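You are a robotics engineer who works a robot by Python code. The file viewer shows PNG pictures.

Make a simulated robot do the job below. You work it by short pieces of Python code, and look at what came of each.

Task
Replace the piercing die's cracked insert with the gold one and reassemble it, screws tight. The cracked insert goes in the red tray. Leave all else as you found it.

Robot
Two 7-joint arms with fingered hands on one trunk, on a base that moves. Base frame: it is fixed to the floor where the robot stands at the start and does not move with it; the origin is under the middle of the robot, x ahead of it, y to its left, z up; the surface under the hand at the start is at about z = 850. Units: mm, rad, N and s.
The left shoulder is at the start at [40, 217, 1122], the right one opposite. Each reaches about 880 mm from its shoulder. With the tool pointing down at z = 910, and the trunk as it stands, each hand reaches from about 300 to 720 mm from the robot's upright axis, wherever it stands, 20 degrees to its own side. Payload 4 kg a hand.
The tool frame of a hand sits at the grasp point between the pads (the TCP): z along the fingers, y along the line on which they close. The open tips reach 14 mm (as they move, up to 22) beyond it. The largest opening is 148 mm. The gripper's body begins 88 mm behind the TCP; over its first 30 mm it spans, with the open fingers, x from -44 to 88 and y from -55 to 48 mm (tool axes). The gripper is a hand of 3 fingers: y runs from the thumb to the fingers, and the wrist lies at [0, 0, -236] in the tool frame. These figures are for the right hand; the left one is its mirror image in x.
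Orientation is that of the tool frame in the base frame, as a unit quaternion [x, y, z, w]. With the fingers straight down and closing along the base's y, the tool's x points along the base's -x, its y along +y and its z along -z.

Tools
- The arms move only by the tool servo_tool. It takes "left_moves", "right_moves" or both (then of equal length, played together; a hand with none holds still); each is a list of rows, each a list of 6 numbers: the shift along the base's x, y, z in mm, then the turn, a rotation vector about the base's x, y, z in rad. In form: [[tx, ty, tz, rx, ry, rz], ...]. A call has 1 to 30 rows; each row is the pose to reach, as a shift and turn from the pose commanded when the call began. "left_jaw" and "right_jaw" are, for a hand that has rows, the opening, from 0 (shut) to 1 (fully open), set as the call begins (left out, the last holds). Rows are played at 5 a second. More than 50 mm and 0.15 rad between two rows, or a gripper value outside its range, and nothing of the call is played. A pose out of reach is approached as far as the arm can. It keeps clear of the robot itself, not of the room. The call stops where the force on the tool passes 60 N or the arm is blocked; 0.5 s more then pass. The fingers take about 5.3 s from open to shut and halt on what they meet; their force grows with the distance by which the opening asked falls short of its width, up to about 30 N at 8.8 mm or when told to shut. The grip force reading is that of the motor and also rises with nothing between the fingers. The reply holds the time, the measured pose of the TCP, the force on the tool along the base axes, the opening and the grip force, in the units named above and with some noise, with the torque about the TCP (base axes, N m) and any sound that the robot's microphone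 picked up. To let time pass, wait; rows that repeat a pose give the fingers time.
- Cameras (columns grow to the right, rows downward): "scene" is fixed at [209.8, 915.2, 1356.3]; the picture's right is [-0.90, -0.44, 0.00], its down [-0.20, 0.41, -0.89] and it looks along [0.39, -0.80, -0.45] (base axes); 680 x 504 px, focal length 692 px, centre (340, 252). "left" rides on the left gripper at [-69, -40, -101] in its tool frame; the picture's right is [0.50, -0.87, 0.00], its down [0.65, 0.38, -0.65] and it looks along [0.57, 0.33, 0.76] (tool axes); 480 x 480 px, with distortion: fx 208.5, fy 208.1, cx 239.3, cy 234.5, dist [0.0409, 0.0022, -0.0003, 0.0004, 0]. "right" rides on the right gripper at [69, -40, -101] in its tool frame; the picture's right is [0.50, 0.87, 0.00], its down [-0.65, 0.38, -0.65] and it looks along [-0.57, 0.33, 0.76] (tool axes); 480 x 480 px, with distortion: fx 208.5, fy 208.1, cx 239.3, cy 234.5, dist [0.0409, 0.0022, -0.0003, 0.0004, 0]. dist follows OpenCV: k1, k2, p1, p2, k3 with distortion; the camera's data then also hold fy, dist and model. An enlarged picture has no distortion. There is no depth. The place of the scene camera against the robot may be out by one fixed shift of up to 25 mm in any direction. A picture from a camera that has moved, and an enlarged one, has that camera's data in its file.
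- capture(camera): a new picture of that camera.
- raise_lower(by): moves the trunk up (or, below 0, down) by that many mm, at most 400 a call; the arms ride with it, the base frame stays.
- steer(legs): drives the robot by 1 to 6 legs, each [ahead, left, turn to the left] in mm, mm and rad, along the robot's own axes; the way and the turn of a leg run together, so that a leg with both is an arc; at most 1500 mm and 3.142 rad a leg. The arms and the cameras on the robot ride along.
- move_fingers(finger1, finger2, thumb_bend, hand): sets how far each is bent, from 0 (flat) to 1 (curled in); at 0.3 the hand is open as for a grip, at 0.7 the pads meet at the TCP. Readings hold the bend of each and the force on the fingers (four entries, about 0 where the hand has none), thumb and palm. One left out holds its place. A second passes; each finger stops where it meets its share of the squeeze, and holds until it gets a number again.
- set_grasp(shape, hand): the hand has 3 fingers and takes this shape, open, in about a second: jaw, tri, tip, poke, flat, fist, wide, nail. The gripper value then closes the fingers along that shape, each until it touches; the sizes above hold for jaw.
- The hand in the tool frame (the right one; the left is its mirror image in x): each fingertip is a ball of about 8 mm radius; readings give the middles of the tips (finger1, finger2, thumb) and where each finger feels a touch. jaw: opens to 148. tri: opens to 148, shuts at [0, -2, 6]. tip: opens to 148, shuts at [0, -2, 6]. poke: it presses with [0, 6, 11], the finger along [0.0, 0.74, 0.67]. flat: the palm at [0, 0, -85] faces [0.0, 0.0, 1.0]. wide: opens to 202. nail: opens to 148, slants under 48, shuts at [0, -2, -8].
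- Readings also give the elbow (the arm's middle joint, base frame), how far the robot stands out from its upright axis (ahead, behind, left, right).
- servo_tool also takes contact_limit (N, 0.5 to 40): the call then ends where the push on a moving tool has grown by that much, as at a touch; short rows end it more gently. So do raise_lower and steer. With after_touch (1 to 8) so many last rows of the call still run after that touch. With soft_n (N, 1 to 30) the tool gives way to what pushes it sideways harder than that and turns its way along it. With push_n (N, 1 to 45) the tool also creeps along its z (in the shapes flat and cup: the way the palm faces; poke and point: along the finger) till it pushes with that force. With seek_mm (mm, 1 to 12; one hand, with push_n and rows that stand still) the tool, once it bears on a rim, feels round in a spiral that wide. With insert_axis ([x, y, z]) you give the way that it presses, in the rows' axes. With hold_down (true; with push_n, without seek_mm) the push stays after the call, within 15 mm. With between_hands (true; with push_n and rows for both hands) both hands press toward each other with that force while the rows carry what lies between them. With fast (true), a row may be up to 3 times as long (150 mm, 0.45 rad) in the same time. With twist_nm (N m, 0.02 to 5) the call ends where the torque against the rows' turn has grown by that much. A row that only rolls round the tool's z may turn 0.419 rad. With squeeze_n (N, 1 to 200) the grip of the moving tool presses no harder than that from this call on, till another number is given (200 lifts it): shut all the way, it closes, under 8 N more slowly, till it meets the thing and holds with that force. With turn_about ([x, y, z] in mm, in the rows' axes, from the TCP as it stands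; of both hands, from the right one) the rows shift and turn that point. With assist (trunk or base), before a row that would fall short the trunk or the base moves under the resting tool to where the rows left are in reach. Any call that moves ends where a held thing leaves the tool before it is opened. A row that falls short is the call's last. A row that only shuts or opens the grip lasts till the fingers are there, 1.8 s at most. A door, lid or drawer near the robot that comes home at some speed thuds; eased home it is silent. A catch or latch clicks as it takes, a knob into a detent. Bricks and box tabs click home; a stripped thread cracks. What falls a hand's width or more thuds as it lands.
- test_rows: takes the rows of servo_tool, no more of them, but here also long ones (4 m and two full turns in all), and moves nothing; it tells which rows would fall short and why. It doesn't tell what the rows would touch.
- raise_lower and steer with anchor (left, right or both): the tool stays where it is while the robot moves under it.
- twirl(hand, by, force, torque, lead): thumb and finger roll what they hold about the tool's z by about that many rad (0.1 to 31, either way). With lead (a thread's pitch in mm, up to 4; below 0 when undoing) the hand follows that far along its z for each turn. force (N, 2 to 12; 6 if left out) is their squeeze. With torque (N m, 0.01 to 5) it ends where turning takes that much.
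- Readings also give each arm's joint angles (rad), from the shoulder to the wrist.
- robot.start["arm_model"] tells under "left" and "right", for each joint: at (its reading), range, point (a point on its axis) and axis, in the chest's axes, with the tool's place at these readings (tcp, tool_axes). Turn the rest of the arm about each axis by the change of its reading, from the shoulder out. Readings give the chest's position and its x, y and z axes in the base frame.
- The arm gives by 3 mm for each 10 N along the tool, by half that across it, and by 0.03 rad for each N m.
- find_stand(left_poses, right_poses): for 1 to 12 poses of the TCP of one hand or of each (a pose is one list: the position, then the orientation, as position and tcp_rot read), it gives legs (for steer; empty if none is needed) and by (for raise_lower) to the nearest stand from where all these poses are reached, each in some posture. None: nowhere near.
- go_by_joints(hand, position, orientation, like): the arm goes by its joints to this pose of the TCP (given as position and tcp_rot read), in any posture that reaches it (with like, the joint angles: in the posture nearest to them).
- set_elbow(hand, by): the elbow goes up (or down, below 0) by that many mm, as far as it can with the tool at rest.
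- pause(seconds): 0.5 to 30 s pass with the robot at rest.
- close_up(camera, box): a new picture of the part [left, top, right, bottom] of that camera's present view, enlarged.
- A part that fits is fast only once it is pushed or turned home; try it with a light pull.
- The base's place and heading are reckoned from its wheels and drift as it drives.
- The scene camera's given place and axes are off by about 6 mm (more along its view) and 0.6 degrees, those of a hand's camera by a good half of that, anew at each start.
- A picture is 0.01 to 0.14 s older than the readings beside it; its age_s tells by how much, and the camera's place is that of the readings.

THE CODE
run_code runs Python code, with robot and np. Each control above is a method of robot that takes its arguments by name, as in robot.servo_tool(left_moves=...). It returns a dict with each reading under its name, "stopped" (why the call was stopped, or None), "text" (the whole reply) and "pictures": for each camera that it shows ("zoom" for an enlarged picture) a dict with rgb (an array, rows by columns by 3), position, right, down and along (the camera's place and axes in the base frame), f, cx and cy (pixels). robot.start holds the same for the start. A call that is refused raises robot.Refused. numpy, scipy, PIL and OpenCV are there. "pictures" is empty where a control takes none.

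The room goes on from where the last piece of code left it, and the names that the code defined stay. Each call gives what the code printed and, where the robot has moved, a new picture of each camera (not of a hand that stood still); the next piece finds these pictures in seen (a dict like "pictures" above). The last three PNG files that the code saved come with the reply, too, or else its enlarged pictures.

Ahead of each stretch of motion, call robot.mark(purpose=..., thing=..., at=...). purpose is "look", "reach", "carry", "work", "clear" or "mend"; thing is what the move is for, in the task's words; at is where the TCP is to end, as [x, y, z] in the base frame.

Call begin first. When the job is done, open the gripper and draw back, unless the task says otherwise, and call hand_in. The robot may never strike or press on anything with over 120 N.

Request:
begin()

```text
The code runs in /workdir/runs/start0.
time: 0.0
left_position: [501.1, 315.1, 1137.9]
left_tcp_rot: [-0.001, 1.0, 0.0, -0.001]
left_force: [-0.5, -0.4, -0.1]
left_moment: [0.02, -0.01, -0.01]
left_gripper_width: 147.8
left_finger_force: 0.1
left_shape: jaw
left_bend: [0.3, 0.3, 0.3]
left_finger forces: [0.1, 0.1, 0.0, 0.0, 0.0, 0.1]
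left_fingertips: [[-71.1, 41.0, 6.3], [70.9, 41.3, 5.4], [-0.2, -81.9, 5.8]]
left_joint angles: [2.241, 0.77, -1.852, 1.417, -1.988, 2.321, -1.785]
left_elbow: [265.3, 449.7, 1292.4]
right_position: [418.5, -169.0, 1037.6]
right_tcp_rot: [0.0, 1.0, 0.0, -0.001]
right_force: [-0.1, 0.4, -0.2]
right_moment: [-0.01, 0.04, 0.02]
right_gripper_width: 147.8
right_finger_force: 0.1
right_shape: jaw
right_bend: [0.3, 0.3, 0.3]
right_finger forces: [0.1, 0.0, 0.2, 0.0, 0.1, 0.1]
right_fingertips: [[71.3, 41.2, 6.9], [-71.2, 40.5, 5.6], [0.0, -82.4, 6.4]]
right_joint angles: [1.789, 0.682, -1.332, 1.99, -2.114, 2.325, 2.082]
right_elbow: [332.4, -423.3, 1190.6]
trunk travel left (down, up): [-292.0, 214.0]
robot x, y, heading: [0.6, -2.9, -0.004]
stands out: [596.0, 276.0, 525.0, 493.0]
chest position: [3.8, 0.7, 1120.0]
chest axes: [[1.0, 0.0, -0.0044], [0.0, 1.0, -0.0004], [0.0044, 0.0004, 1.0]]
at 0 s; pictures: scene, right, left
```

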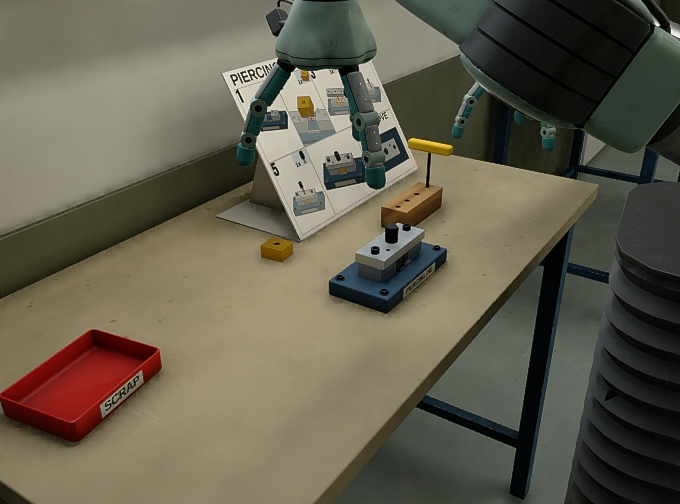

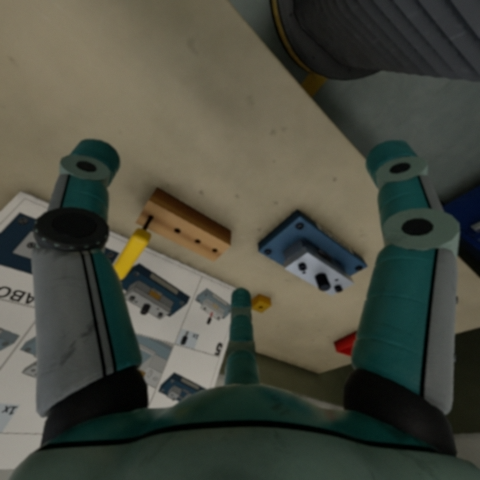

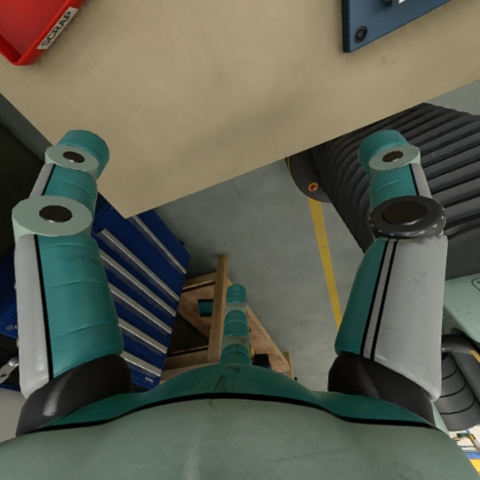

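```python
from PIL import Image
import json
def save(p,name):
    Image.fromarray(np.asarray(p['rgb']).astype(np.uint8)).save(name)
r=robot.close_up(camera='scene',box=[210,50,430,250])
print(r['text']); z=r['pictures']['zoom']; print({k:v for k,v in z.items() if k!='rgb'}, z['rgb'].shape); save(z,'a.png')
r=robot.close_up(camera='scene',box=[320,205,460,320]); save(r['pictures']['zoom'],'b.png')
r=robot.close_up(camera='scene',box=[360,125,480,240]); save(r['pictures']['zoom'],'c.png')
print(robot.start.keys())
print(robot.start['arm_model'])
for k,p in robot.start['pictures'].items(): print(k,{a:b for a,b in p.items() if a!='rgb'})
```

```text
2.52 times; it has an f, cx and cy of its own
{'position': array([ 209.8,  915.2, 1356.3]), 'right': array([-0.8964, -0.4432,  0.    ]), 'down': array([-0.2014,  0.4075, -0.8907]), 'along': array([ 0.3947, -0.7985, -0.4546]), 'f': 1744.8, 'cx': 390.4, 'cy': 509.0, 'age_s': 0.061} (504, 680, 3)
dict_keys(['stopped', 'text', 'time', 'left_position', 'left_tcp_rot', 'left_force', 'left_moment', 'left_gripper_width', 'left_finger_force', 'left_shape', 'left_bend', 'left_finger forces', 'left_fingertips', 'left_joint angles', 'left_elbow', 'right_position', 'right_tcp_rot', 'right_force', 'right_moment', 'right_gripper_width', 'right_finger_force', 'right_shape', 'right_bend', 'right_finger forces', 'right_fingertips', 'right_joint angles', 'right_elbow', 'trunk travel left (down, up)', 'robot x, y, heading', 'stands out', 'chest position', 'chest axes', 'pictures', 'arm_model'])
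{'left': {'at': [2.2403, 0.76969, -1.85092, 1.41808, -1.9881, 2.32059, -1.78547], 'range': [[-1.15192, 2.96706], [-0.40143, 2.56563], [-2.56563, 2.56563], [0.03491, 2.51327], [-2.86234, 2.86234], [-2.86234, 2.86234], [-3.00197, 3.00197]], 'point': [[35.1, 145.9, 1.0], [35.1, 216.1, 1.1], [96.5, 292.3, 50.2], [260.9, 449.4, 170.9], [343.0, 422.0, 207.0], [488.9, 313.2, 257.4], [489.4, 313.2, 202.4]], 'axis': [[0.0, -1.0, -0.0004], [-0.6241, -0.0003, 0.7814], [-0.5611, -0.6957, -0.4485], [0.4494, 0.199, -0.8709], [-0.7724, 0.5763, -0.2669], [-0.1888, 0.8459, 0.4989], [-0.008, -0.0002, 1.0]], 'slides': [False, False, False, False, False, False, False], 'tcp': [490.8, 313.2, 21.8], 'tool_axes': [[-1.0, -0.0004, -0.008], [-0.0004, 1.0, 0.0002], [0.008, 0.0002, -1.0]]}, 'right': {'at': [1.78914, 0.68242, -1.33134, 1.98968, -2.11377, 2.32548, 2.0827], 'range': [[-1.15192, 2.96706], [-0.40143, 2.56563], [-2.56563, 2.56563], [0.03491, 2.51327], [-2.86234, 2.86234], [-2.86234, 2.86234], [-3.00197, 3.00197]], 'point': [[35.1, -146.9, 0.9], [35.1, -217.0, 0.9], [118.0, -286.1, 19.6], [327.9, -424.7, 74.4], [372.2, -348.8, 107.2], [408.2, -170.3, 157.4], [408.6, -170.3, 102.4]], 'axis': [[0.0, -1.0, -0.0004], [0.2209, 0.0004, -0.9753], [0.7568, -0.6308, 0.1712], [-0.3605, -0.1844, 0.9144], [0.1903, 0.9451, 0.2656], [-0.4205, 0.7552, -0.5029], [0.0077, 0.0007, -1.0]], 'slides': [False, False, False, False, False, False, False], 'tcp': [410.0, -170.1, -78.3], 'tool_axes': [[-1.0, -0.0002, -0.0077], [-0.0002, 1.0, 0.0007], [0.0077, 0.0007, -1.0]]}}
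scene {'position': array([ 209.8,  915.2, 1356.3]), 'right': array([-0.8964, -0.4432,  0.    ]), 'down': array([-0.2014,  0.4075, -0.8907]), 'along': array([ 0.3947, -0.7985, -0.4546]), 'f': 692.4, 'cx': 340.0, 'cy': 252.0, 'age_s': 0.061}
right {'position': array([ 350.8, -210.3, 1137.6]), 'right': array([-5.013e-01,  8.652e-01,  5.000e-04]), 'down': array([0.6564, 0.3799, 0.6517]), 'along': array([ 0.5637,  0.327 , -0.7584]), 'f': 208.5, 'cx': 239.3, 'cy': 234.5, 'fy': 208.1, 'dist': array([ 0.0409,  0.0022, -0.0003,  0.0004,  0.    ]), 'model': 'radial', 'age_s': 0.041}
left {'position': array([ 571.2,  273.4, 1236.5]), 'right': array([-4.995e-01, -8.663e-01, -1.000e-04]), 'down': array([-0.6554,  0.3778,  0.6539]), 'along': array([-0.5666,  0.3266, -0.7566]), 'f': 208.5, 'cx': 239.3, 'cy': 234.5, 'fy': 208.1, 'dist': array([ 0.0409,  0.0022, -0.0003,  0.0004,  0.    ]), 'model': 'radial', 'age_s': 0.021}
at 0 s; pictures: a.png, b.png, c.png
```

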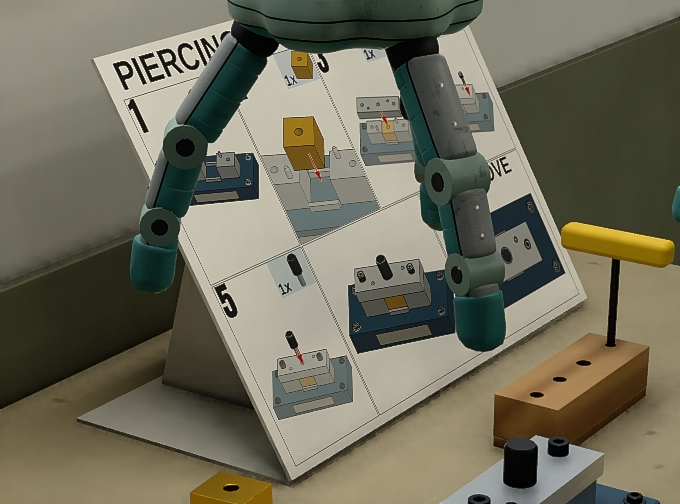

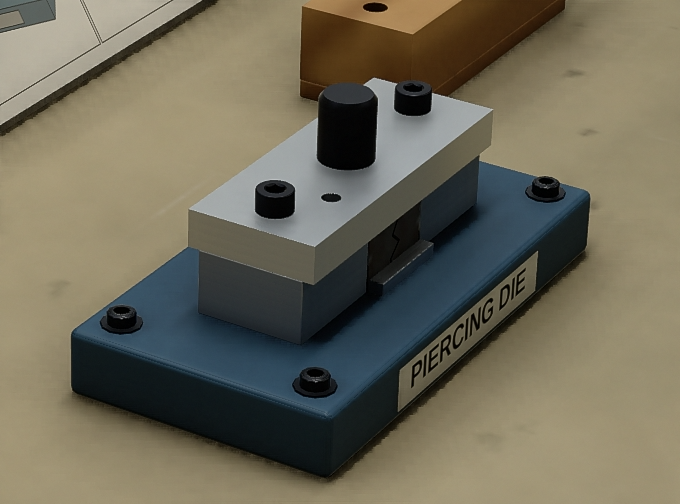

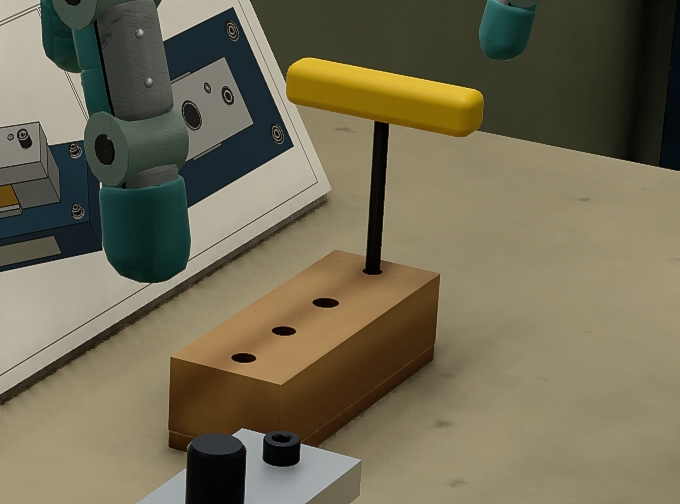

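```python
r=robot.close_up(camera='scene',box=[270,60,360,150]); save(r['pictures']['zoom'],'a.png');print(r['text'])
r=robot.close_up(camera='scene',box=[245,220,315,280]); save(r['pictures']['zoom'],'b.png');print(r['text'])
r=robot.close_up(camera='scene',box=[310,120,420,200]); save(r['pictures']['zoom'],'c.png');print(r['text'])
```

```text
5.60 times; it has an f, cx and cy of its own
8.40 times; it has an f, cx and cy of its own
6.18 times; it has an f, cx and cy of its own
at 0 s; pictures: a.png, b.png, c.png
```

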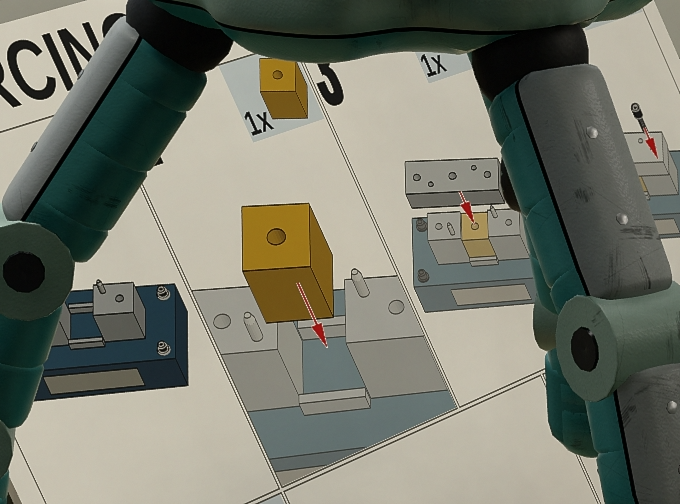

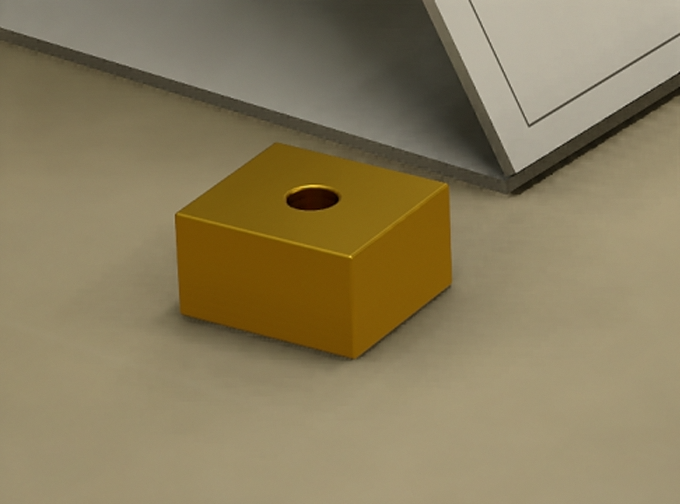

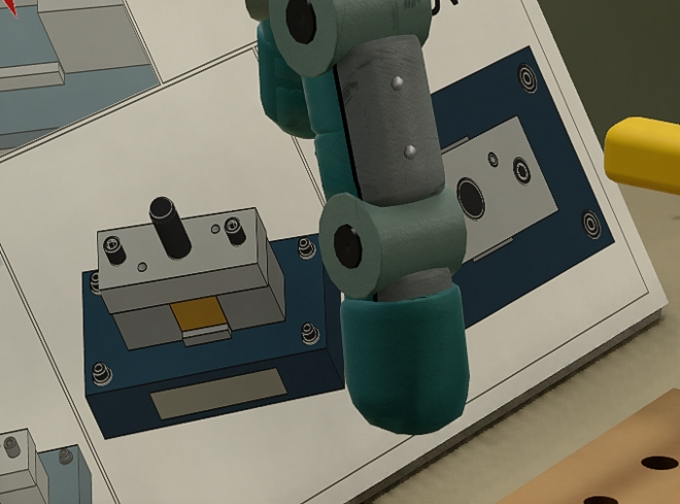

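```python
r=robot.close_up(camera='right',box=[100,240,260,400]); save(r['pictures']['zoom'],'a.png');print(r['text'])
r=robot.close_up(camera='right',box=[245,195,375,325]); save(r['pictures']['zoom'],'b.png');print(r['text'])
r=robot.close_up(camera='right',box=[105,170,245,310]); save(r['pictures']['zoom'],'c.png');print(r['text'])
```

```text
3.05 times; it has an f, cx and cy of its own
3.71 times; it has an f, cx and cy of its own
3.44 times; it has an f, cx and cy of its own
at 0 s; pictures: a.png, b.png, c.png
```

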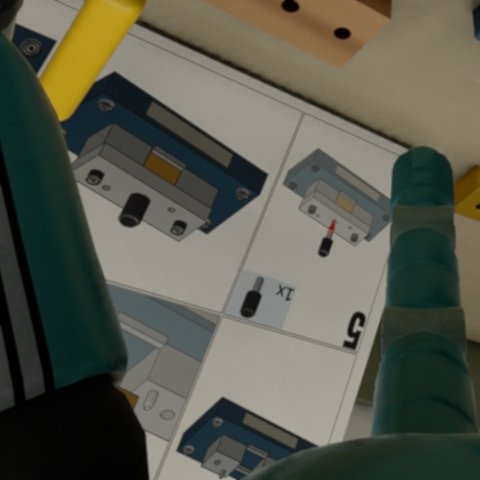

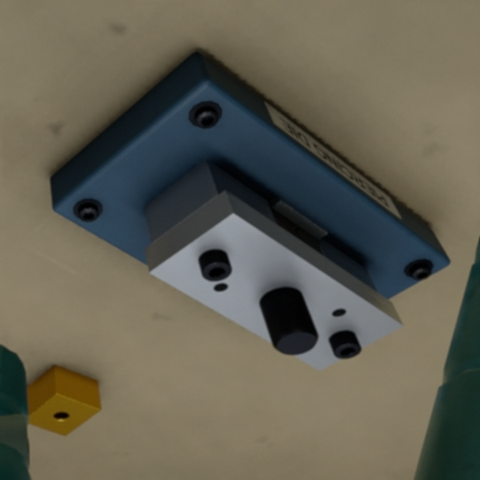

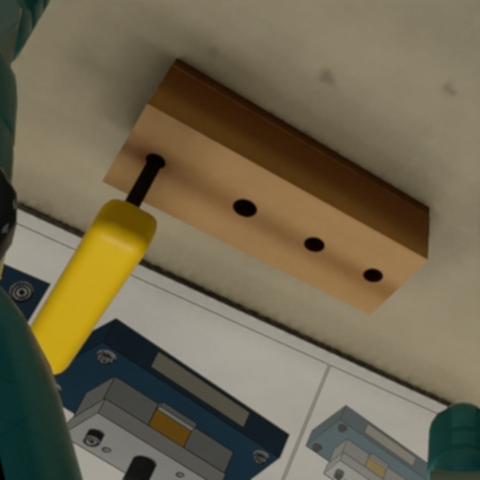

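```python
import cv2
from scipy.spatial.transform import Rotation as R
from scipy.optimize import least_squares
P={}
def zoom(cam,box,name):
    r=robot.close_up(camera=cam,box=list(map(int,box))); p=r['pictures']['zoom']; P[name]=p; save(p,name+'.png'); return p
def ray(p,u,v):
    fy=p.get('fy',p['f'])
    if 'dist' in p and p['dist'] is not None:
        K=np.array([[p['f'],0,p['cx']],[0,fy,p['cy']],[0,0,1]])
        x,y=cv2.undistortPoints(np.array([[[u,v]]],float),K,np.array(p['dist'],float))[0,0]
    else:
        x,y=(u-p['cx'])/p['f'],(v-p['cy'])/fy
    d=np.array(p['along'])+x*np.array(p['right'])+y*np.array(p['down'])
    return np.array(p['position'],float),d/np.linalg.norm(d)
def onz(p,u,v,z):
    o,d=ray(p,u,v); return o+d*(z-o[2])/d[2]
def proj(p,X):
    X=np.atleast_2d(X)-np.array(p['position'])
    c=np.stack([X@p['right'],X@p['down'],X@p['along']],1)
    x,y=c[:,0]/c[:,2],c[:,1]/c[:,2]
    if 'dist' in p and p['dist'] is not None:
        k1,k2,p1,p2,k3=p['dist']; r2=x*x+y*y; s=1+k1*r2+k2*r2*r2+k3*r2**3
        x,y=x*s+2*p1*x*y+p2*(r2+2*x*x),y*s+p1*(r2+2*y*y)+2*p2*x*y
    return np.stack([p['f']*x+p['cx'],p.get('fy',p['f'])*y+p['cy']],1)
def tri(obs):
    A=np.zeros((3,3));b=np.zeros(3);rs=[]
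    for p,u,v in obs:
        o,d=ray(p,u,v); M=np.eye(3)-np.outer(d,d);A+=M;b+=M@o;rs.append((o,M))
    X=np.linalg.solve(A,b)
    return X,[round(float(np.linalg.norm(M@(X-o))),1) for o,M in rs]
np.set_printoptions(precision=2,suppress=True)
zoom('scene',[320,205,460,320],'s_die0'); zoom('right',[245,195,375,325],'r_die0'); zoom('right',[105,170,245,310],'r_blk0'); zoom('scene',[360,125,480,240],'s_blk0')
zoom('scene',[245,220,315,280],'s_gold0')
zoom('left',[330,0,450,70],'l_die0'); zoom('left',[0,0,100,80],'l_tray0')
zoom('scene',[345,215,435,290],'s_top0')
for k in ['r_die0','l_die0','l_tray0']: print({a:b for a,b in P[k].items() if a!='rgb'})
S,Rr=P['s_die0'],P['r_die0']
for n,a,b in [('bolt near-left(+y,-x)',(315,375),(421,270)),('bolt(-y,-x)',(545,183),(206,118)),('screw +y',(275,188),(347,349)),('screw -y',(413,88),(216,270)),('punch top',(348,93),(295,340)),('dowel hole +y',(331,198),(339,313)),('plate corner +y -x',(315,247),(402,323)),('plate corner -y -x',(493,110),(233,213)),('plate corner +y +x',(188,210),(323,369)),('plate -y +x',(374,78),(150,271))]:
    print(n,tri([(S,*a),(Rr,*b)]))
S,Rr=P['s_blk0'],P['r_blk0']
for n,a,b in [('h1',(243,358),(373,275)),('h2',(283,331),(314,244)),('h3',(325,302),(245,208)),('key',(373,272),(155,161)),('c1',(281,385),(428,259)),('c2',(171,357),(371,313)),('c3',(439,274),(148,104)),('c4',(337,250),(105,181))]:
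    print(n,tri([(S,*a),(Rr,*b)]))
print('gold',tri([(P['s_gold0'],313,197),(P['r_die0'],62,415)]))
```

```text
{'position': array([ 350.8, -210.3, 1137.6]), 'right': array([-0.5 ,  0.87,  0.  ]), 'down': array([0.66, 0.38, 0.65]), 'along': array([ 0.56,  0.33, -0.76]), 'f': 772.7, 'cx': -17.5, 'cy': 146.3, 'age_s': 0.041}
{'position': array([ 571.2,  273.4, 1236.5]), 'right': array([-0.5 , -0.87, -0.  ]), 'down': array([-0.66,  0.38,  0.65]), 'along': array([-0.57,  0.33, -0.76]), 'f': 892.3, 'cx': -366.5, 'cy': 1008.3, 'age_s': 0.021}
{'position': array([ 571.2,  273.4, 1236.5]), 'right': array([-0.5 , -0.87, -0.  ]), 'down': array([-0.66,  0.38,  0.65]), 'along': array([-0.57,  0.33, -0.76]), 'f': 1079.9, 'cx': 1156.8, 'cy': 1183.8, 'age_s': 0.021}
bolt near-left(+y,-x) (array([514.2 , 150.16, 873.11]), [6.8, 6.8])
bolt(-y,-x) (array([494.53, -14.87, 870.36]), [7.9, 7.9])
screw +y (array([547.61, 111.69, 914.42]), [5.3, 5.3])
screw -y (array([536.58,  16.89, 912.4 ]), [6.0, 6.0])
punch top (array([542.21,  64.59, 929.34]), [5.6, 5.6])
dowel hole +y (array([534.49,  95.77, 906.8 ]), [5.2, 5.2])
plate corner +y -x (array([525.29, 129.57, 906.63]), [5.7, 5.7])
plate corner -y -x (array([510.38,   5.44, 904.68]), [6.4, 6.4])
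plate corner +y +x (array([572.66, 124.89, 907.01]), [5.0, 5.0])
plate -y +x (array([558.62,  -1.5 , 904.28]), [5.6, 5.6])
h1 (array([ 604.12, -116.32,  878.28]), [5.6, 5.6])
h2 (array([ 600.51, -150.9 ,  877.25]), [5.9, 5.9])
h3 (array([ 596.38, -188.47,  876.57]), [6.2, 6.2])
key (array([ 591.58, -233.27,  874.84]), [6.1, 6.1])
c1 (array([580.07, -97.26, 878.72]), [6.1, 6.1])
c2 (array([ 630.44, -104.69,  878.31]), [5.2, 5.2])
c3 (array([ 564.68, -243.84,  874.34]), [7.2, 7.2])
c4 (array([ 614.62, -250.57,  874.76]), [5.9, 5.9])
gold (array([736.4 ,  73.55, 864.46]), [3.1, 3.1])
at 0 s; pictures: l_die0.png, l_tray0.png, s_top0.png
```

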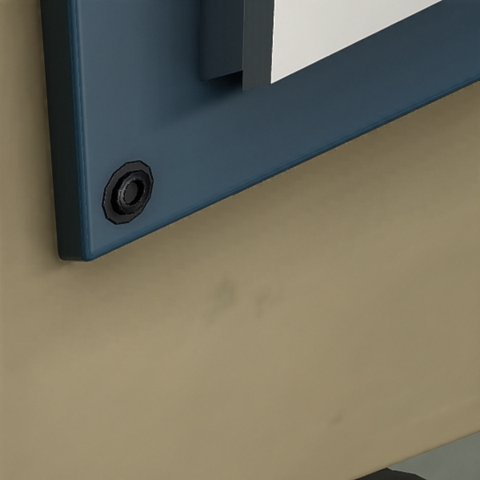

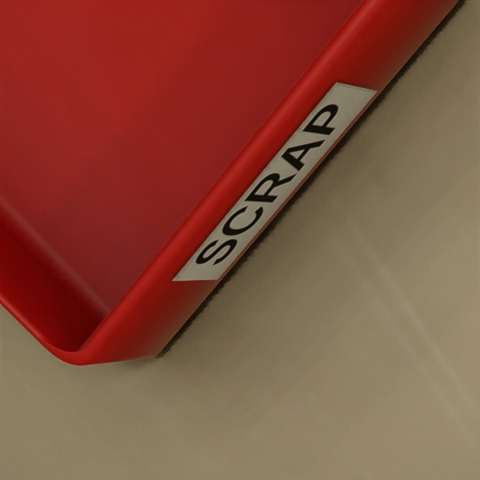

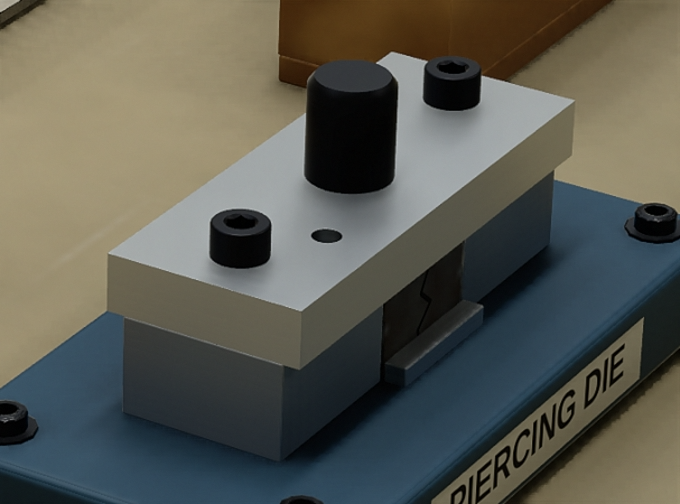

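```python
def pose(r,h): return np.array(r[h+'_position'],float), R.from_quat(r[h+'_tcp_rot'])
def tips_w(r,h):
    p,q=pose(r,h); return p+q.apply(np.array(r[h+'_fingertips']))
def overlay(p,pts,name,rad=None,col=(255,0,0)):
    im=np.ascontiguousarray(np.asarray(p['rgb']).astype(np.uint8)).copy()
    pts=np.atleast_2d(pts)
    for X,uv in zip(pts,proj(p,pts)):
        if abs(uv).max()>5000: continue
        c=tuple(int(round(a*16)) for a in uv)
        cv2.circle(im,c,16*2,col,-1,cv2.LINE_AA,4)
        if rad:
            d=(X-p['position'])@p['along']; cv2.circle(im,c,int(16*rad*p['f']/d),col,1,cv2.LINE_AA,4)
    Image.fromarray(im).save(name)
r=robot.capture(camera='scene'); print(r.keys()); print(r['text'])
st=robot.start
T=np.vstack([tips_w(st,'left'),tips_w(st,'right')]); print(T); print(proj(st['pictures']['scene'],T))
a=zoom('scene',[200,95,313,179],'s_lf1'); b=zoom('scene',[320,115,433,199],'s_lf2'); c=zoom('scene',[447,75,560,159],'s_rf')
overlay(a,T,'a.png',8);overlay(b,T,'b.png',8);overlay(c,T,'c.png',8)
```

```text
dict_keys(['stopped', 'text', 'taken', 'pictures'])
taken
[[ 572.11  356.24 1131.46]
 [ 430.11  356.26 1132.64]
 [ 501.45  233.2  1132.1 ]
 [ 347.19 -127.8  1030.84]
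 [ 489.69 -128.5  1031.86]
 [ 418.49 -251.4  1031.2 ]]
[[262.86 151.4 ]
 [394.79 172.47]
 [377.12 127.49]
 [566.85 143.09]
 [474.3  129.75]
 [536.67 116.19]]
at 0 s; pictures: a.png, b.png, c.png
```

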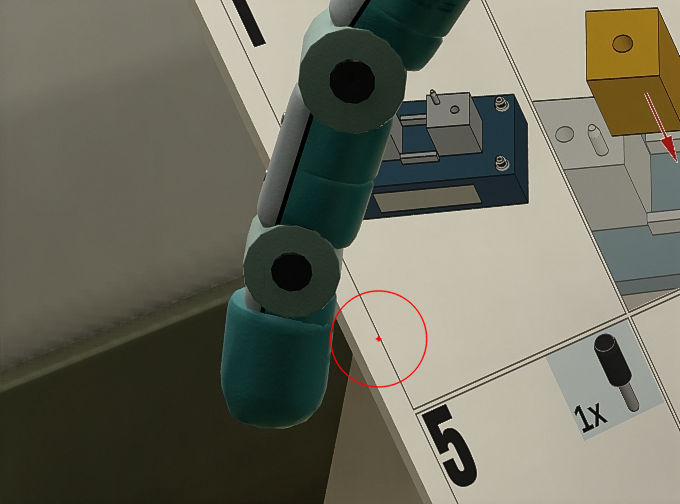

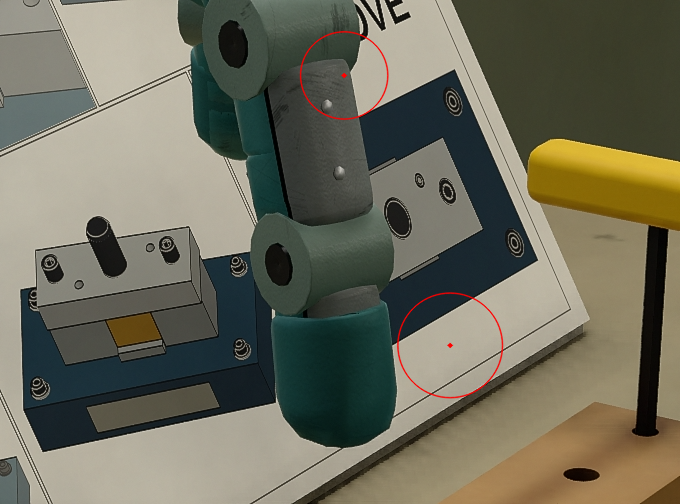

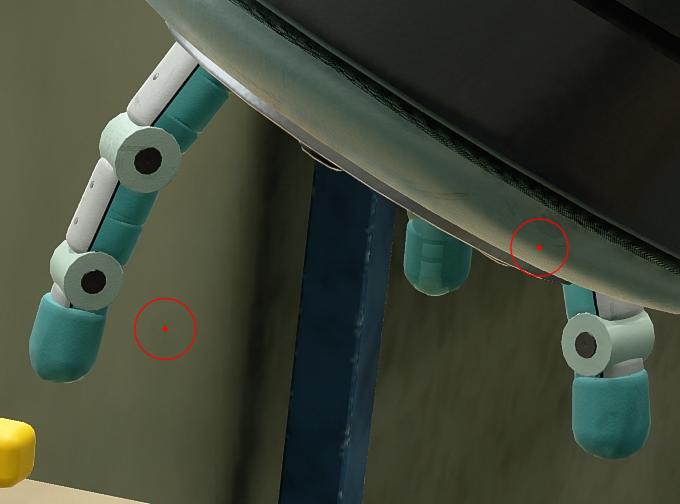

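```python
def sheet(ps,name,cols=3):
    ims=[np.asarray(Image.open(p).convert('RGB')) for p in ps]
    h=max(i.shape[0] for i in ims); w=max(i.shape[1] for i in ims)
    rows=(len(ims)+cols-1)//cols
    out=np.zeros((rows*h,cols*w,3),np.uint8)
    for k,i in enumerate(ims): out[(k//cols)*h:(k//cols)*h+i.shape[0],(k%cols)*w:(k%cols)*w+i.shape[1]]=i
    Image.fromarray(out).save(name)
nom=np.array([[71,41,6],[-71,41,6],[0,-82,6.]])
for h in ['right','left']:
    p,q=pose(st,h); Tw=p+q.apply(nom); uv=proj(st['pictures'][h],Tw); print(uv)
    fs=[]
    for i in range(3):
        u,v=uv[i]; z=zoom(h,[u-50,v-50,u+50,v+50],f'{h}_tip{i}'); overlay(z,Tw,f'tmp{i}.jpg',8); fs.append(f'tmp{i}.jpg')
    sheet(fs,h+'_sheet.jpg')
sheet(['right_sheet.jpg','left_sheet.jpg'],'a.png',1)
import os
for h in ['right','left']:
    for i in range(3): os.remove(f'{h}_tip{i}.png')
```

```text
[[387.39 153.51]
 [241.14 294.26]
 [ 98.95 153.24]]
[[238.2  296.72]
 [ 93.71 158.47]
 [380.66 158.19]]
at 0 s; pictures: a.png
```

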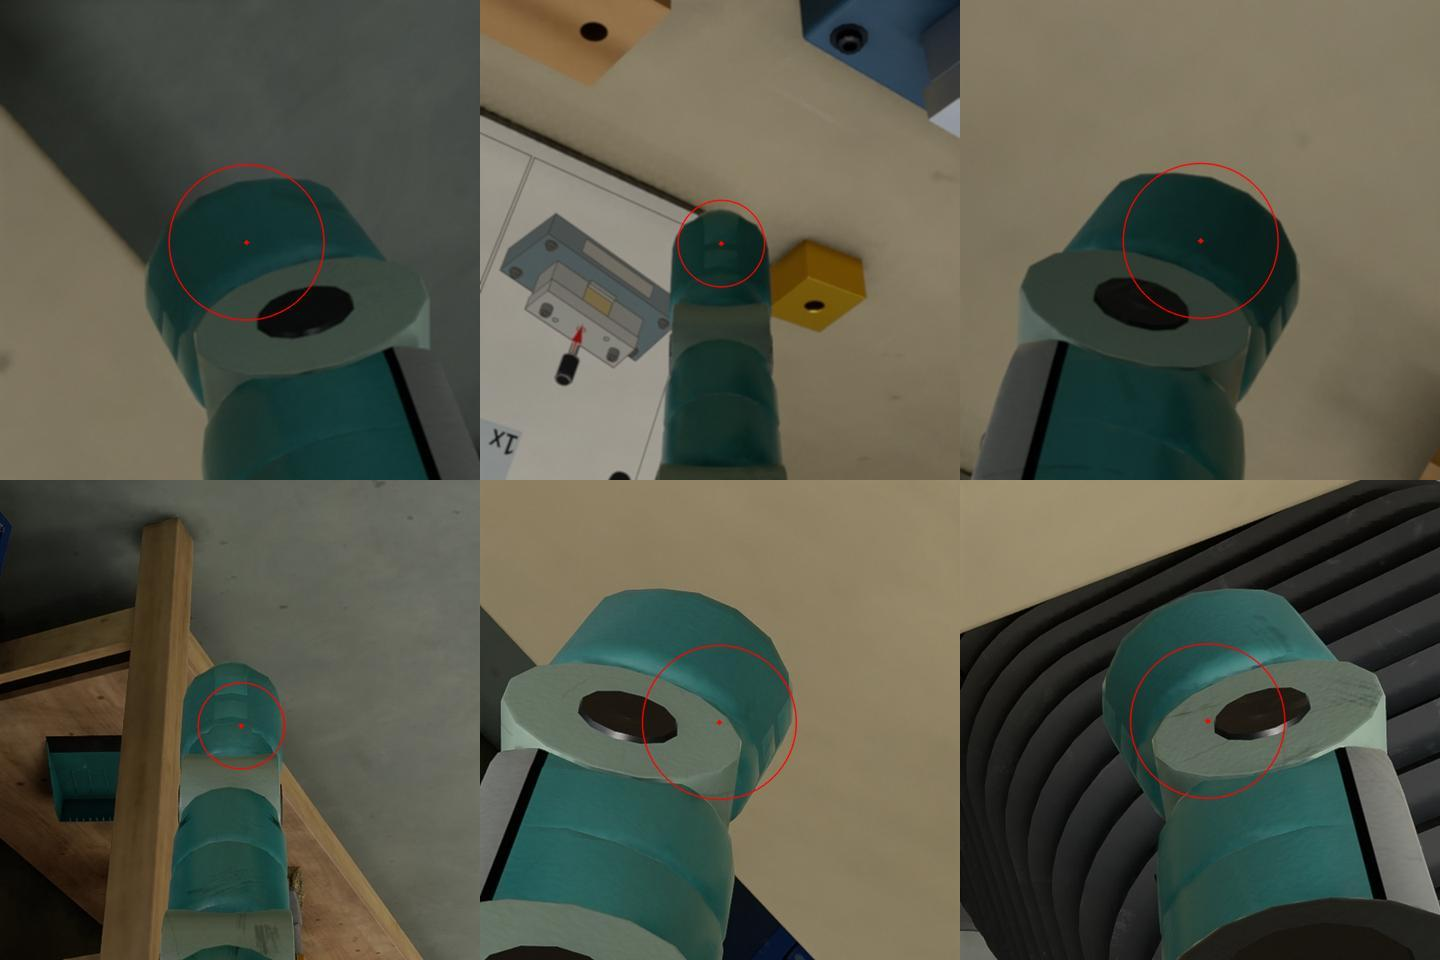

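```python
CAM={}  # picture name -> camera
for k in P: CAM[k]={'s':'scene','r':'right','l':'left'}[k[0]]
def zoom(cam,box,name,show=True):
    r=robot.close_up(camera=cam,box=[int(round(b)) for b in box]); p=r['pictures']['zoom']; P[name]=p; CAM[name]=cam
    if show: save(p,name+'.png')
    return p
CORR={c:np.zeros(6) for c in ['scene','right','left']}
def fixp(p,c):
    A=np.stack([p['right'],p['down'],p['along']],1); U,_,Vt=np.linalg.svd(A); A=U@Vt
    A2=A@R.from_rotvec(c[:3]).as_matrix()
    q=dict(p); q['position']=np.array(p['position'])+A@c[3:]; q['right'],q['down'],q['along']=A2.T
    return q
def C(name): return fixp(P[name],CORR[CAM[name]])
OBS=[] # (pic, point name, u, v, sigma px)
KNOWN={}
def add(pic,d,s=1.5):
    for k,(u,v) in d.items(): OBS.append((pic,k,u,v,s))
for h in ['left','right']:
    p,q=pose(st,h); Tw=p+q.apply(nom)
    for i in range(3): KNOWN[f'{h}{i}']=Tw[i]
add('s_lf1',{'left1':(274,380)},5); add('s_lf2',{'left0':(337,393)},5); add('s_lf2',{'left2':(240,115)},8)
add('s_rf',{'right1':(62,351),'right2':(437,267),'right0':(612,425)},3.5)
add('s_top0',{'pl++':(107,254),'pl-+':(302,311),'pl--':(574,100),'pl+-':(391,51),'s+':(240,220),'s-':(452,66),'pu':(352,78),'d+':(326,236)})
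add('s_die0',{'b-+':(315,375),'b--':(545,183),'b++':(121,313)},2)
add('r_die0',{'b-+':(421,270),'b--':(206,118),'s+':(347,349),'s-':(216,270),'pu':(295,340),'d+':(339,313),'pl-+':(402,323),'pl--':(233,213),'pl++':(323,369),'pl+-':(150,271),'g':(62,415)})
add('s_blk0',{'h1':(243,358),'h2':(283,331),'h3':(325,302),'hk':(373,272),'w-+':(281,385),'w++':(171,357),'w--':(439,274),'w+-':(337,250)})
add('r_blk0',{'h1':(373,275),'h2':(314,244),'h3':(245,208),'hk':(155,161),'w-+':(428,259),'w++':(371,313),'w--':(148,104),'w+-':(105,181)})
add('s_gold0',{'g':(312.5,197)})
add('l_die0',{'b++':(133,191),'pl++':(271,83)},2)
add('right_tip0',{'right0':(255,262)},15); add('right_tip1',{'right1':(241,256)},6); add('right_tip2',{'right2':(232,258)},15)
add('left_tip0',{'left0':(232,228)},6); add('left_tip1',{'left1':(206,195)},15); add('left_tip2',{'left2':(250,195)},15)
LEVEL=[['pl++','pl-+','pl--','pl+-','d+','d-'],['s+','s-'],['b-+','b--','b++','b+-'],['h1','h2','h3','hk','w-+','w++','w--','w+-']]
PRI=[] # (name, axis, value, sigma)
PT={}
def BA(verbose=True):
    names=sorted({o[1] for o in OBS if o[1] not in KNOWN and sum(1 for x in OBS if x[1]==o[1])>1})
    x0=[CORR[c] for c in ['scene','right','left']]
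    for n in names:
        x0.append(PT[n] if n in PT else tri([(C(o[0]),o[2],o[3]) for o in OBS if o[1]==n])[0])
    x0=np.concatenate(x0)
    ob=[o for o in OBS if o[1] in KNOWN or o[1] in names]
    def res(x,det=False):
        cs=dict(zip(['scene','right','left'],x[:18].reshape(3,6))); pts=dict(zip(names,x[18:].reshape(-1,3))); pts.update(KNOWN)
        pc={k:fixp(P[k],cs[CAM[k]]) for k in {o[0] for o in ob}}
        r=[(proj(pc[o[0]],pts[o[1]])[0]-o[2:4])/o[4] for o in ob]
        if det: return cs,pts,r
        r.append(cs['scene']/np.array([.008]*3+[15]*3))
        for c in ['right','left']: r.append(cs[c]/np.array([.005]*3+[3]*3))
        for L in LEVEL:
            z=np.array([pts[n][2] for n in L if n in pts]); 
            if len(z)>1: r.append((z-z.mean())/0.15)
        for n,a,v,s in PRI: r.append([(pts[n][a]-v)/s])
        return np.concatenate(r)
    s=least_squares(res,x0,x_scale='jac',loss='soft_l1',f_scale=2)
    cs,pts,r=res(s.x,True); CORR.update(cs); PT.update({n:pts[n] for n in names})
    cov=np.linalg.inv(s.jac.T@s.jac); sd=np.sqrt(np.diag(cov))
    if verbose:
        for i,c in enumerate(cs): print(c,np.degrees(cs[c][:3]),cs[c][3:],'sd',np.degrees(sd[6*i:6*i+3]),sd[6*i+3:6*i+6])
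        for i,n in enumerate(names): print(n,pts[n],sd[18+3*i:21+3*i])
        print('cost',s.cost,[(o[0],o[1],np.round(e*o[4],1)) for o,e in zip(ob,r) if np.abs(e).max()>1.5])
BA()
def yaw(a,b): d=PT[b]-PT[a]; return np.degrees(np.arctan2(d[1],d[0])),np.linalg.norm(d)
print(yaw('s-','s+'),yaw('pl--','pl-+'),yaw('pl+-','pl++'),yaw('pl--','pl+-'),yaw('pl-+','pl++'),yaw('hk','h1'))
```

```text
scene [-0.39  0.94 -0.19] [  7.3  -10.52  -7.32] sd [0.13 0.15 0.18] [2.03 1.76 4.15]
right [0.14 0.43 0.22] [-0.42 -1.88  0.35] sd [0.2  0.26 0.14] [1.1  0.93 1.12]
left [ 6.65  0.   -4.18] [-2.06 18.91 -6.01] sd [0.6  0.27 0.29] [1.26 2.35 3.1 ]
b++ [551.85 134.28 879.92] [1.67 1.66 1.03]
b-+ [499.61 137.44 879.83] [1.11 1.61 1.02]
b-- [477.57 -24.42 879.83] [0.95 1.19 1.02]
d+ [518.51  82.1  912.9 ] [0.87 1.37 0.86]
g [715.38  63.5  870.74] [1.5  1.83 1.41]
h1 [ 581.18 -121.3   889.15] [1.12 1.27 1.05]
h2 [ 576.62 -153.89  889.15] [1.14 1.26 1.05]
h3 [ 571.61 -189.12  889.17] [1.16 1.29 1.06]
hk [ 565.38 -230.39  889.16] [1.2  1.37 1.06]
pl++ [556.88 111.01 912.9 ] [0.97 1.46 0.87]
pl+- [540.27 -12.31 912.84] [0.86 1.25 0.85]
pl-+ [510.19 115.67 912.85] [0.89 1.41 0.86]
pl-- [493.43  -6.15 912.89] [0.78 1.19 0.84]
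pu [525.83  51.12 935.64] [0.8  1.31 0.84]
s+ [532.06  97.6  920.6 ] [0.89 1.4  0.86]
s- [519.16   4.82 920.57] [0.8  1.23 0.85]
w++ [ 606.88 -109.9   889.13] [1.2  1.34 1.06]
w+- [ 586.94 -246.22  889.17] [1.3  1.47 1.06]
w-+ [ 558.54 -103.45  889.16] [1.03 1.22 1.05]
w-- [ 539.43 -240.2   889.16] [1.1  1.34 1.06]
cost 189.3548265859124 [('s_die0', 'b++', array([49.2, 19.9])), ('l_die0', 'b++', array([-2.1, -5.7])), ('left_tip0', 'left0', array([ 1.1, 32.9])), ('left_tip1', 'left1', array([154.9,  -6.8])), ('left_tip2', 'left2', array([-21.1,  79.4]))]
(np.float64(82.08396733228437), np.float64(93.6801884386042)) (np.float64(82.16479424422643), np.float64(122.96677990142719)) (np.float64(82.33108683083294), np.float64(124.43026069976264)) (np.float64(-7.49332850386948), np.float64(47.24266903030823)) (np.float64(-5.703710695814899), np.float64(46.913146606253456)) (np.float64(81.75920631038646), np.float64(110.22713138608401))
at 0 s; pictures: none, as the robot has not moved
```

```python
OBS[:]=[o for o in OBS if o[0]!='l_die0']
add('l_die0',{'b-+':(133,191),'pl-+':(271,83)},2)
CORR['left'][:]=0; PT.clear(); BA()
print(yaw('s-','s+'),yaw('pl--','pl-+'),yaw('pl+-','pl++'),yaw('pl--','pl+-'),yaw('pl-+','pl++'),yaw('hk','h1'))
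def zat(p,u,v,xy):
    o,d=ray(p,u,v); t=((np.array(xy[:2])-o[:2])@d[:2])/(d[:2]@d[:2]); return o+t*d
S=C('s_top0')
print('plate bottom',zat(S,108,311,PT['pl++']),zat(S,300,369,PT['pl-+']),zat(S,571,155,PT['pl--']))
G=C('s_gold0'); zg=PT['g'][2]
gc=[onz(G,u,v,zg) for u,v in [(176,215),(352,257),(448,183),(277,143)]]; print(np.array(gc))
for i in range(4):
    d=gc[(i+1)%4]-gc[i]; print(np.linalg.norm(d),np.degrees(np.arctan2(d[1],d[0])))
print([zat(G,u,v,c) for (u,v),c in zip([(181,315),(355,358),(451,285)],gc)])
B=C('s_blk0'); print('wood bottom',zat(B,432,362,PT['w--']),zat(B,168,446,PT['w++']))
print('key',zat(B,381,122,PT['hk']))
zoom('scene',[395,128,465,192],'s_key0')
zoom('scene',[380,245,430,282],'s_ins0')
zoom('scene',[0,315,175,450],'s_tray0')
```

```text
scene [-0.22  0.77  0.17] [  8.38  -8.22 -10.01] sd [0.12 0.14 0.16] [1.95 1.71 3.89]
right [-0.05  0.15  0.13] [-0.07 -2.15  0.24] sd [0.19 0.2  0.13] [0.99 0.91 1.09]
left [0.16 0.33 0.2 ] [1.05 4.06 1.01] sd [0.24 0.29 0.18] [1.19 1.05 1.14]
b-+ [501.72 137.42 878.72] [0.84 1.18 0.98]
b-- [479.39 -24.49 878.72] [0.84 1.05 0.97]
d+ [520.21  82.03 912.69] [0.73 1.15 0.83]
g [718.2   62.99 871.59] [1.35 1.53 1.39]
h1 [ 583.13 -121.9   889.22] [1.05 1.12 1.04]
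h2 [ 578.53 -154.56  889.21] [1.07 1.12 1.04]
h3 [ 573.49 -189.89  889.23] [1.1  1.16 1.05]
hk [ 567.21 -231.3   889.21] [1.15 1.24 1.05]
pl++ [558.72 110.74 912.71] [0.82 1.22 0.84]
pl+- [541.99 -12.64 912.66] [0.76 1.06 0.83]
pl-+ [511.78 115.96 912.64] [0.72 1.15 0.84]
pl-- [494.93  -6.21 912.66] [0.68 1.03 0.82]
pu [527.36  50.96 935.52] [0.69 1.11 0.82]
s+ [533.79  97.46 920.42] [0.74 1.18 0.84]
s- [520.73   4.63 920.39] [0.7  1.05 0.83]
w++ [ 608.99 -110.58  889.2 ] [1.13 1.17 1.05]
w+- [ 588.91 -247.3   889.23] [1.25 1.32 1.05]
w-+ [ 560.37 -103.91  889.22] [0.96 1.08 1.04]
w-- [ 541.09 -241.05  889.21] [1.06 1.22 1.05]
cost 10.74641502019116 []
(np.float64(81.99114445806914), np.float64(93.74717372625753)) (np.float64(82.14483582972893), np.float64(123.32526740734102)) (np.float64(82.27808072760153), np.float64(124.51272451753981)) (np.float64(-7.782508484765169), np.float64(47.50175021126693)) (np.float64(-6.341758904682622), np.float64(47.22868621582313)) (np.float64(81.72337537989667), np.float64(110.55589390784186))
plate bottom [558.38 110.59 899.15] [511.72 115.93 898.78] [494.7   -6.28 898.58]
[[737.61  80.94 871.59]
 [698.89  81.54 871.59]
 [697.86  46.44 871.59]
 [736.24  45.66 871.59]]
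38.72054604848572 179.1178532611151
35.119331537215345 -91.68274458374938
38.386240906105144 -1.157504751461738
35.3100328510106 87.77830401497913
[array([737.69,  80.99, 850.17]), array([699.05,  81.64, 850.18]), array([697.89,  46.45, 849.55])]
wood bottom [ 541.24 -241.01  848.75] [ 609.15 -110.52  850.26]
key [ 567.75 -231.13  955.25]
at 0 s; pictures: s_key0.png, s_ins0.png, s_tray0.png
```

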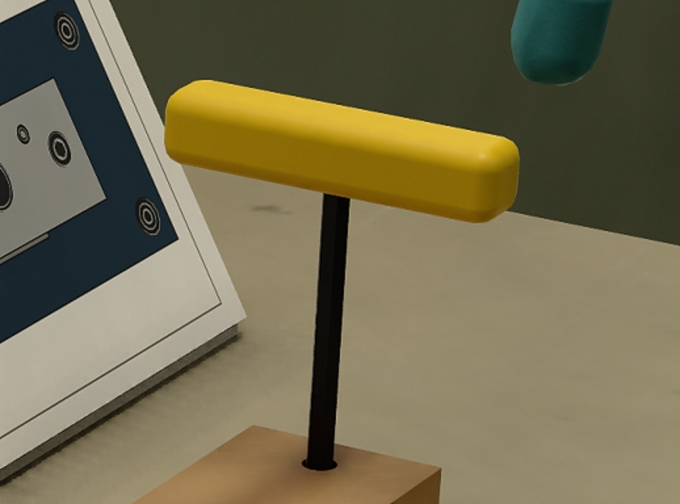

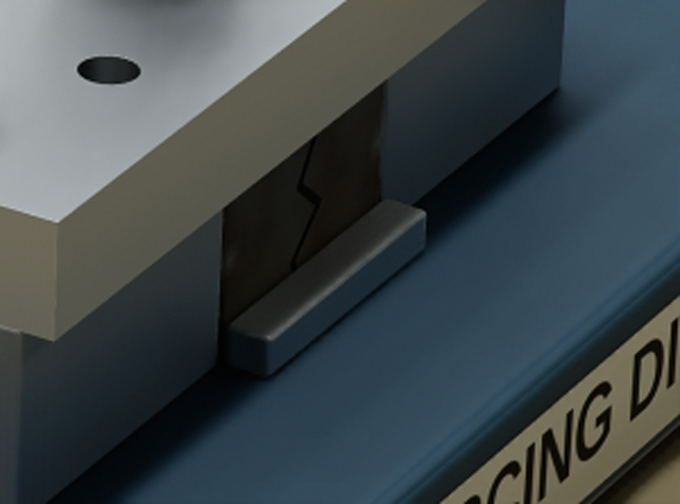

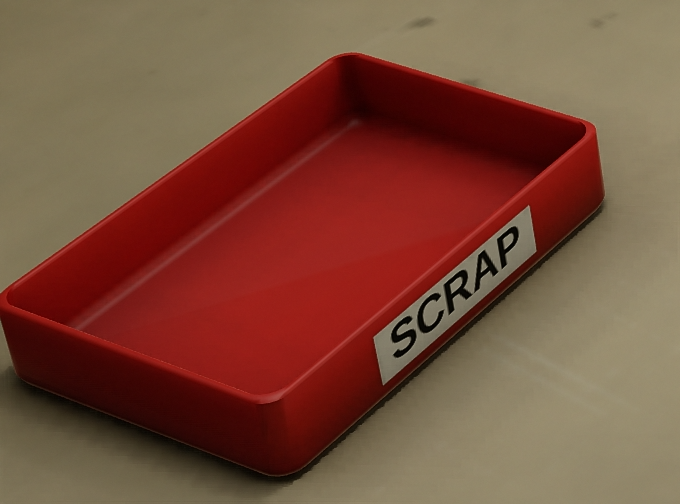

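```python
DC=np.array([527.3,51.0,0]); DY=np.radians(-8.0)
def todie(X): return R.from_euler('z',-DY).apply(np.array(X)-DC)
def fromdie(X): return R.from_euler('z',DY).apply(np.array(X,float))+DC
S=C('s_top0')
for z in [873,874,875,876,877]:
    print(z,[todie(onz(S,u,v,z))[:2] for u,v in [(124,413),(281,461),(550,245)]],[todie(onz(C('s_ins0'),u,v,z))[:2] for u,v in [(219,364),(268,378),(426,246),(560,92)]])
def ondx(p,u,v,x):
    o,d=ray(p,u,v); o=todie(o); d=R.from_euler('z',-DY).apply(d); return o+d*(x-o[0])/d[0]
print([ondx(C('s_ins0'),u,v,-19.5) for u,v in [(222,212),(219,364),(387,82),(383,200),(229,327)]])
print('dowel',todie(PT['d+']),todie(onz(C('r_die0'),220.5,287.5,912.7)))
def width(p,u1,u2,v,X): d=(np.array(X)-p['position'])@p['along']; return (u2-u1)*d/p['f']
print('punch dia',width(S,305.5,396.5,130,PT['pu']),'screw dia',width(S,210,270.5,235,PT['s+']),'dowel hole',width(S,311,342,236,PT['d+']))
B=C('s_blk0'); print('holes',width(B,231,256,0,PT['h1']),width(B,271.5,295.5,0,PT['h2']),width(B,312,338.5,0,PT['h3']),width(B,363.5,383,0,PT['hk']))
K=C('s_key0'); print('shaft',width(K,316,342,0,PT['hk']))
print('handle ends',tri([(K,500,178),(C('r_blk0'),126,222)]),tri([(K,182,120),(C('r_blk0'),47,352)]))
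print('handle z',zat(K,337,195,PT['hk']),zat(K,340,150,PT['hk']),zat(K,342,118,PT['hk']))
for z in [960,962,964]:
    a,b=onz(K,499,178,z),onz(K,183,121,z); print(z,a,b,(a+b)/2,np.linalg.norm(a-b),np.degrees(np.arctan2(*(b-a)[1::-1])))
Tt=C('s_tray0'); print('tray',[onz(Tt,u,v,850) for u,v in [(285,480),(607,200),(12,378)]]); print([onz(Tt,u,v,880) for u,v in [(270,404),(600,122),(342,50),(-5,300)]])
```

```text
873 [array([20.33, 59.57]), array([-18.68,  58.6 ]), array([-19.4 , -63.46])] [array([-19.05,  15.88]), array([-25.02,  15.65]), array([-24.8 , -20.78]), array([-19.73, -62.57])]
874 [array([19.39, 61.09]), array([-19.54,  60.12]), array([-20.25, -61.69])] [array([-19.91,  17.48]), array([-25.87,  17.26]), array([-25.65, -19.1 ]), array([-20.59, -60.8 ])]
875 [array([18.45, 62.61]), array([-20.4 ,  61.64]), array([-21.11, -59.93])] [array([-20.77,  19.09]), array([-26.71,  18.87]), array([-26.5 , -17.42]), array([-21.45, -59.04])]
876 [array([17.51, 64.12]), array([-21.26,  63.16]), array([-21.97, -58.16])] [array([-21.63,  20.69]), array([-27.56,  20.47]), array([-27.35, -15.74]), array([-22.31, -57.27])]
877 [array([16.58, 65.64]), array([-22.12,  64.68]), array([-22.83, -56.39])] [array([-22.49,  22.3 ]), array([-28.41,  22.08]), array([-28.2 , -14.06]), array([-23.16, -55.51])]
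[array([-19.5 ,  17.63, 892.64]), array([-19.5 ,  16.71, 873.52]), array([-19.5 , -19.48, 892.58]), array([-19.5 , -20.08, 877.54]), array([-19.5 ,  14.81, 877.24])]
dowel [-11.34  29.74 912.69] [ 11.46 -27.7  912.7 ]
punch dia 19.90452598926228 screw dia 12.869658658771746 dowel hole 6.665946222083122
holes 9.878055992311856 9.676435601512717 10.915206356116366 8.230245082367796
shaft 6.1071224116442515
handle ends (array([ 527.72, -226.69,  966.57]), [0.4, 0.4]) (array([ 607.61, -236.77,  965.65]), [0.2, 0.2])
handle z [ 567.32 -231.27  955.42] [ 567.31 -231.27  966.19] [ 567.33 -231.27  973.79]
960 [ 533.77 -246.08  960.  ] [ 613.09 -252.76  960.  ] [ 573.43 -249.42  960.  ] 79.59950132546813 -4.815370126355587
962 [ 532.14 -240.38  962.  ] [ 611.07 -247.03  962.  ] [ 571.6  -243.71  962.  ] 79.2094697745816 -4.815370126355662
964 [ 530.5  -234.69  964.  ] [ 609.04 -241.31  964.  ] [ 569.77 -238.    964.  ] 78.81943822369477 -4.8153701263557585
tray [array([692.29, 530.67, 850.  ]), array([693.3 , 385.66, 850.  ]), array([797.52, 533.34, 850.  ])]
[array([689.62, 532.11, 880.  ]), array([693.28, 383.89, 880.  ]), array([798.67, 388.22, 880.  ]), array([795.45, 533.21, 880.  ])]
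at 0 s; pictures: none, as the robot has not moved
```

```python
P['s0']=st['pictures']['scene'];CAM['s0']='scene';P['r0']=st['pictures']['right'];CAM['r0']='right';P['l0']=st['pictures']['left'];CAM['l0']='left'
S=C('s0')
print('table edge',[onz(S,u,v,850) for u,v in [(598,186),(318,502),(470,155),(0,298)]])
print('card',[onz(S,u,v,850) for u,v in [(297,242),(417,170),(216,217)]])
print('column',[zat(S,u,v,(0,0)) for u,v in [(597,350),(572,490),(620,215)]])
print('leg foot',onz(S,520,498,0))
print('base rim',[onz(C('r0'),u,v,250) for u,v in [(272,10),(285,50),(312,94)]],[onz(C('l0'),u,v,250) for u,v in [(286,160),(305,197)]])
R0=R.from_quat([0,1,0,0])
def ori(psi): return R.from_euler('z',psi)*R0
def ps(x,y,z,deg): return [x,y,z]+list(ori(np.radians(deg)).as_quat())
r=robot.find_stand(left_poses=[ps(730,440,872,82),ps(700,64,868,90),ps(506,54,892,82)],right_poses=[ps(527,51,930,0),ps(567,-231,970,-8),ps(534,97,1030,82)])
print(r['text'])
```

```text
table edge [array([ 290.18, -480.81,  850.  ]), array([424.95, 490.2 , 850.  ]), array([ 574.47, -549.81,  850.  ]), array([1010.73,  353.02,  850.  ])]
card [array([712.85,   6.29, 850.  ]), array([ 648.92, -406.9 ,  850.  ]), array([893.43, -18.87, 850.  ])]
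column [array([218.75,   4.5 , 781.09]), array([212.12,   2.82, 503.95]), array([225.2 ,   6.24, 995.66])]
leg foot [ 334.79 -444.31    0.  ]
base rim [array([ 232.85, -167.66,  250.  ]), array([277.97, -83.82, 250.  ]), array([319.14,  69.05, 250.  ])] [array([121.81, 266.74, 250.  ]), array([-119.11,  252.49,  250.  ])]
legs: [[150.0, 75.0, 0.0], [0.0, 0.0, -0.262]]
by: 0.0
at 0 s; pictures: scene
```

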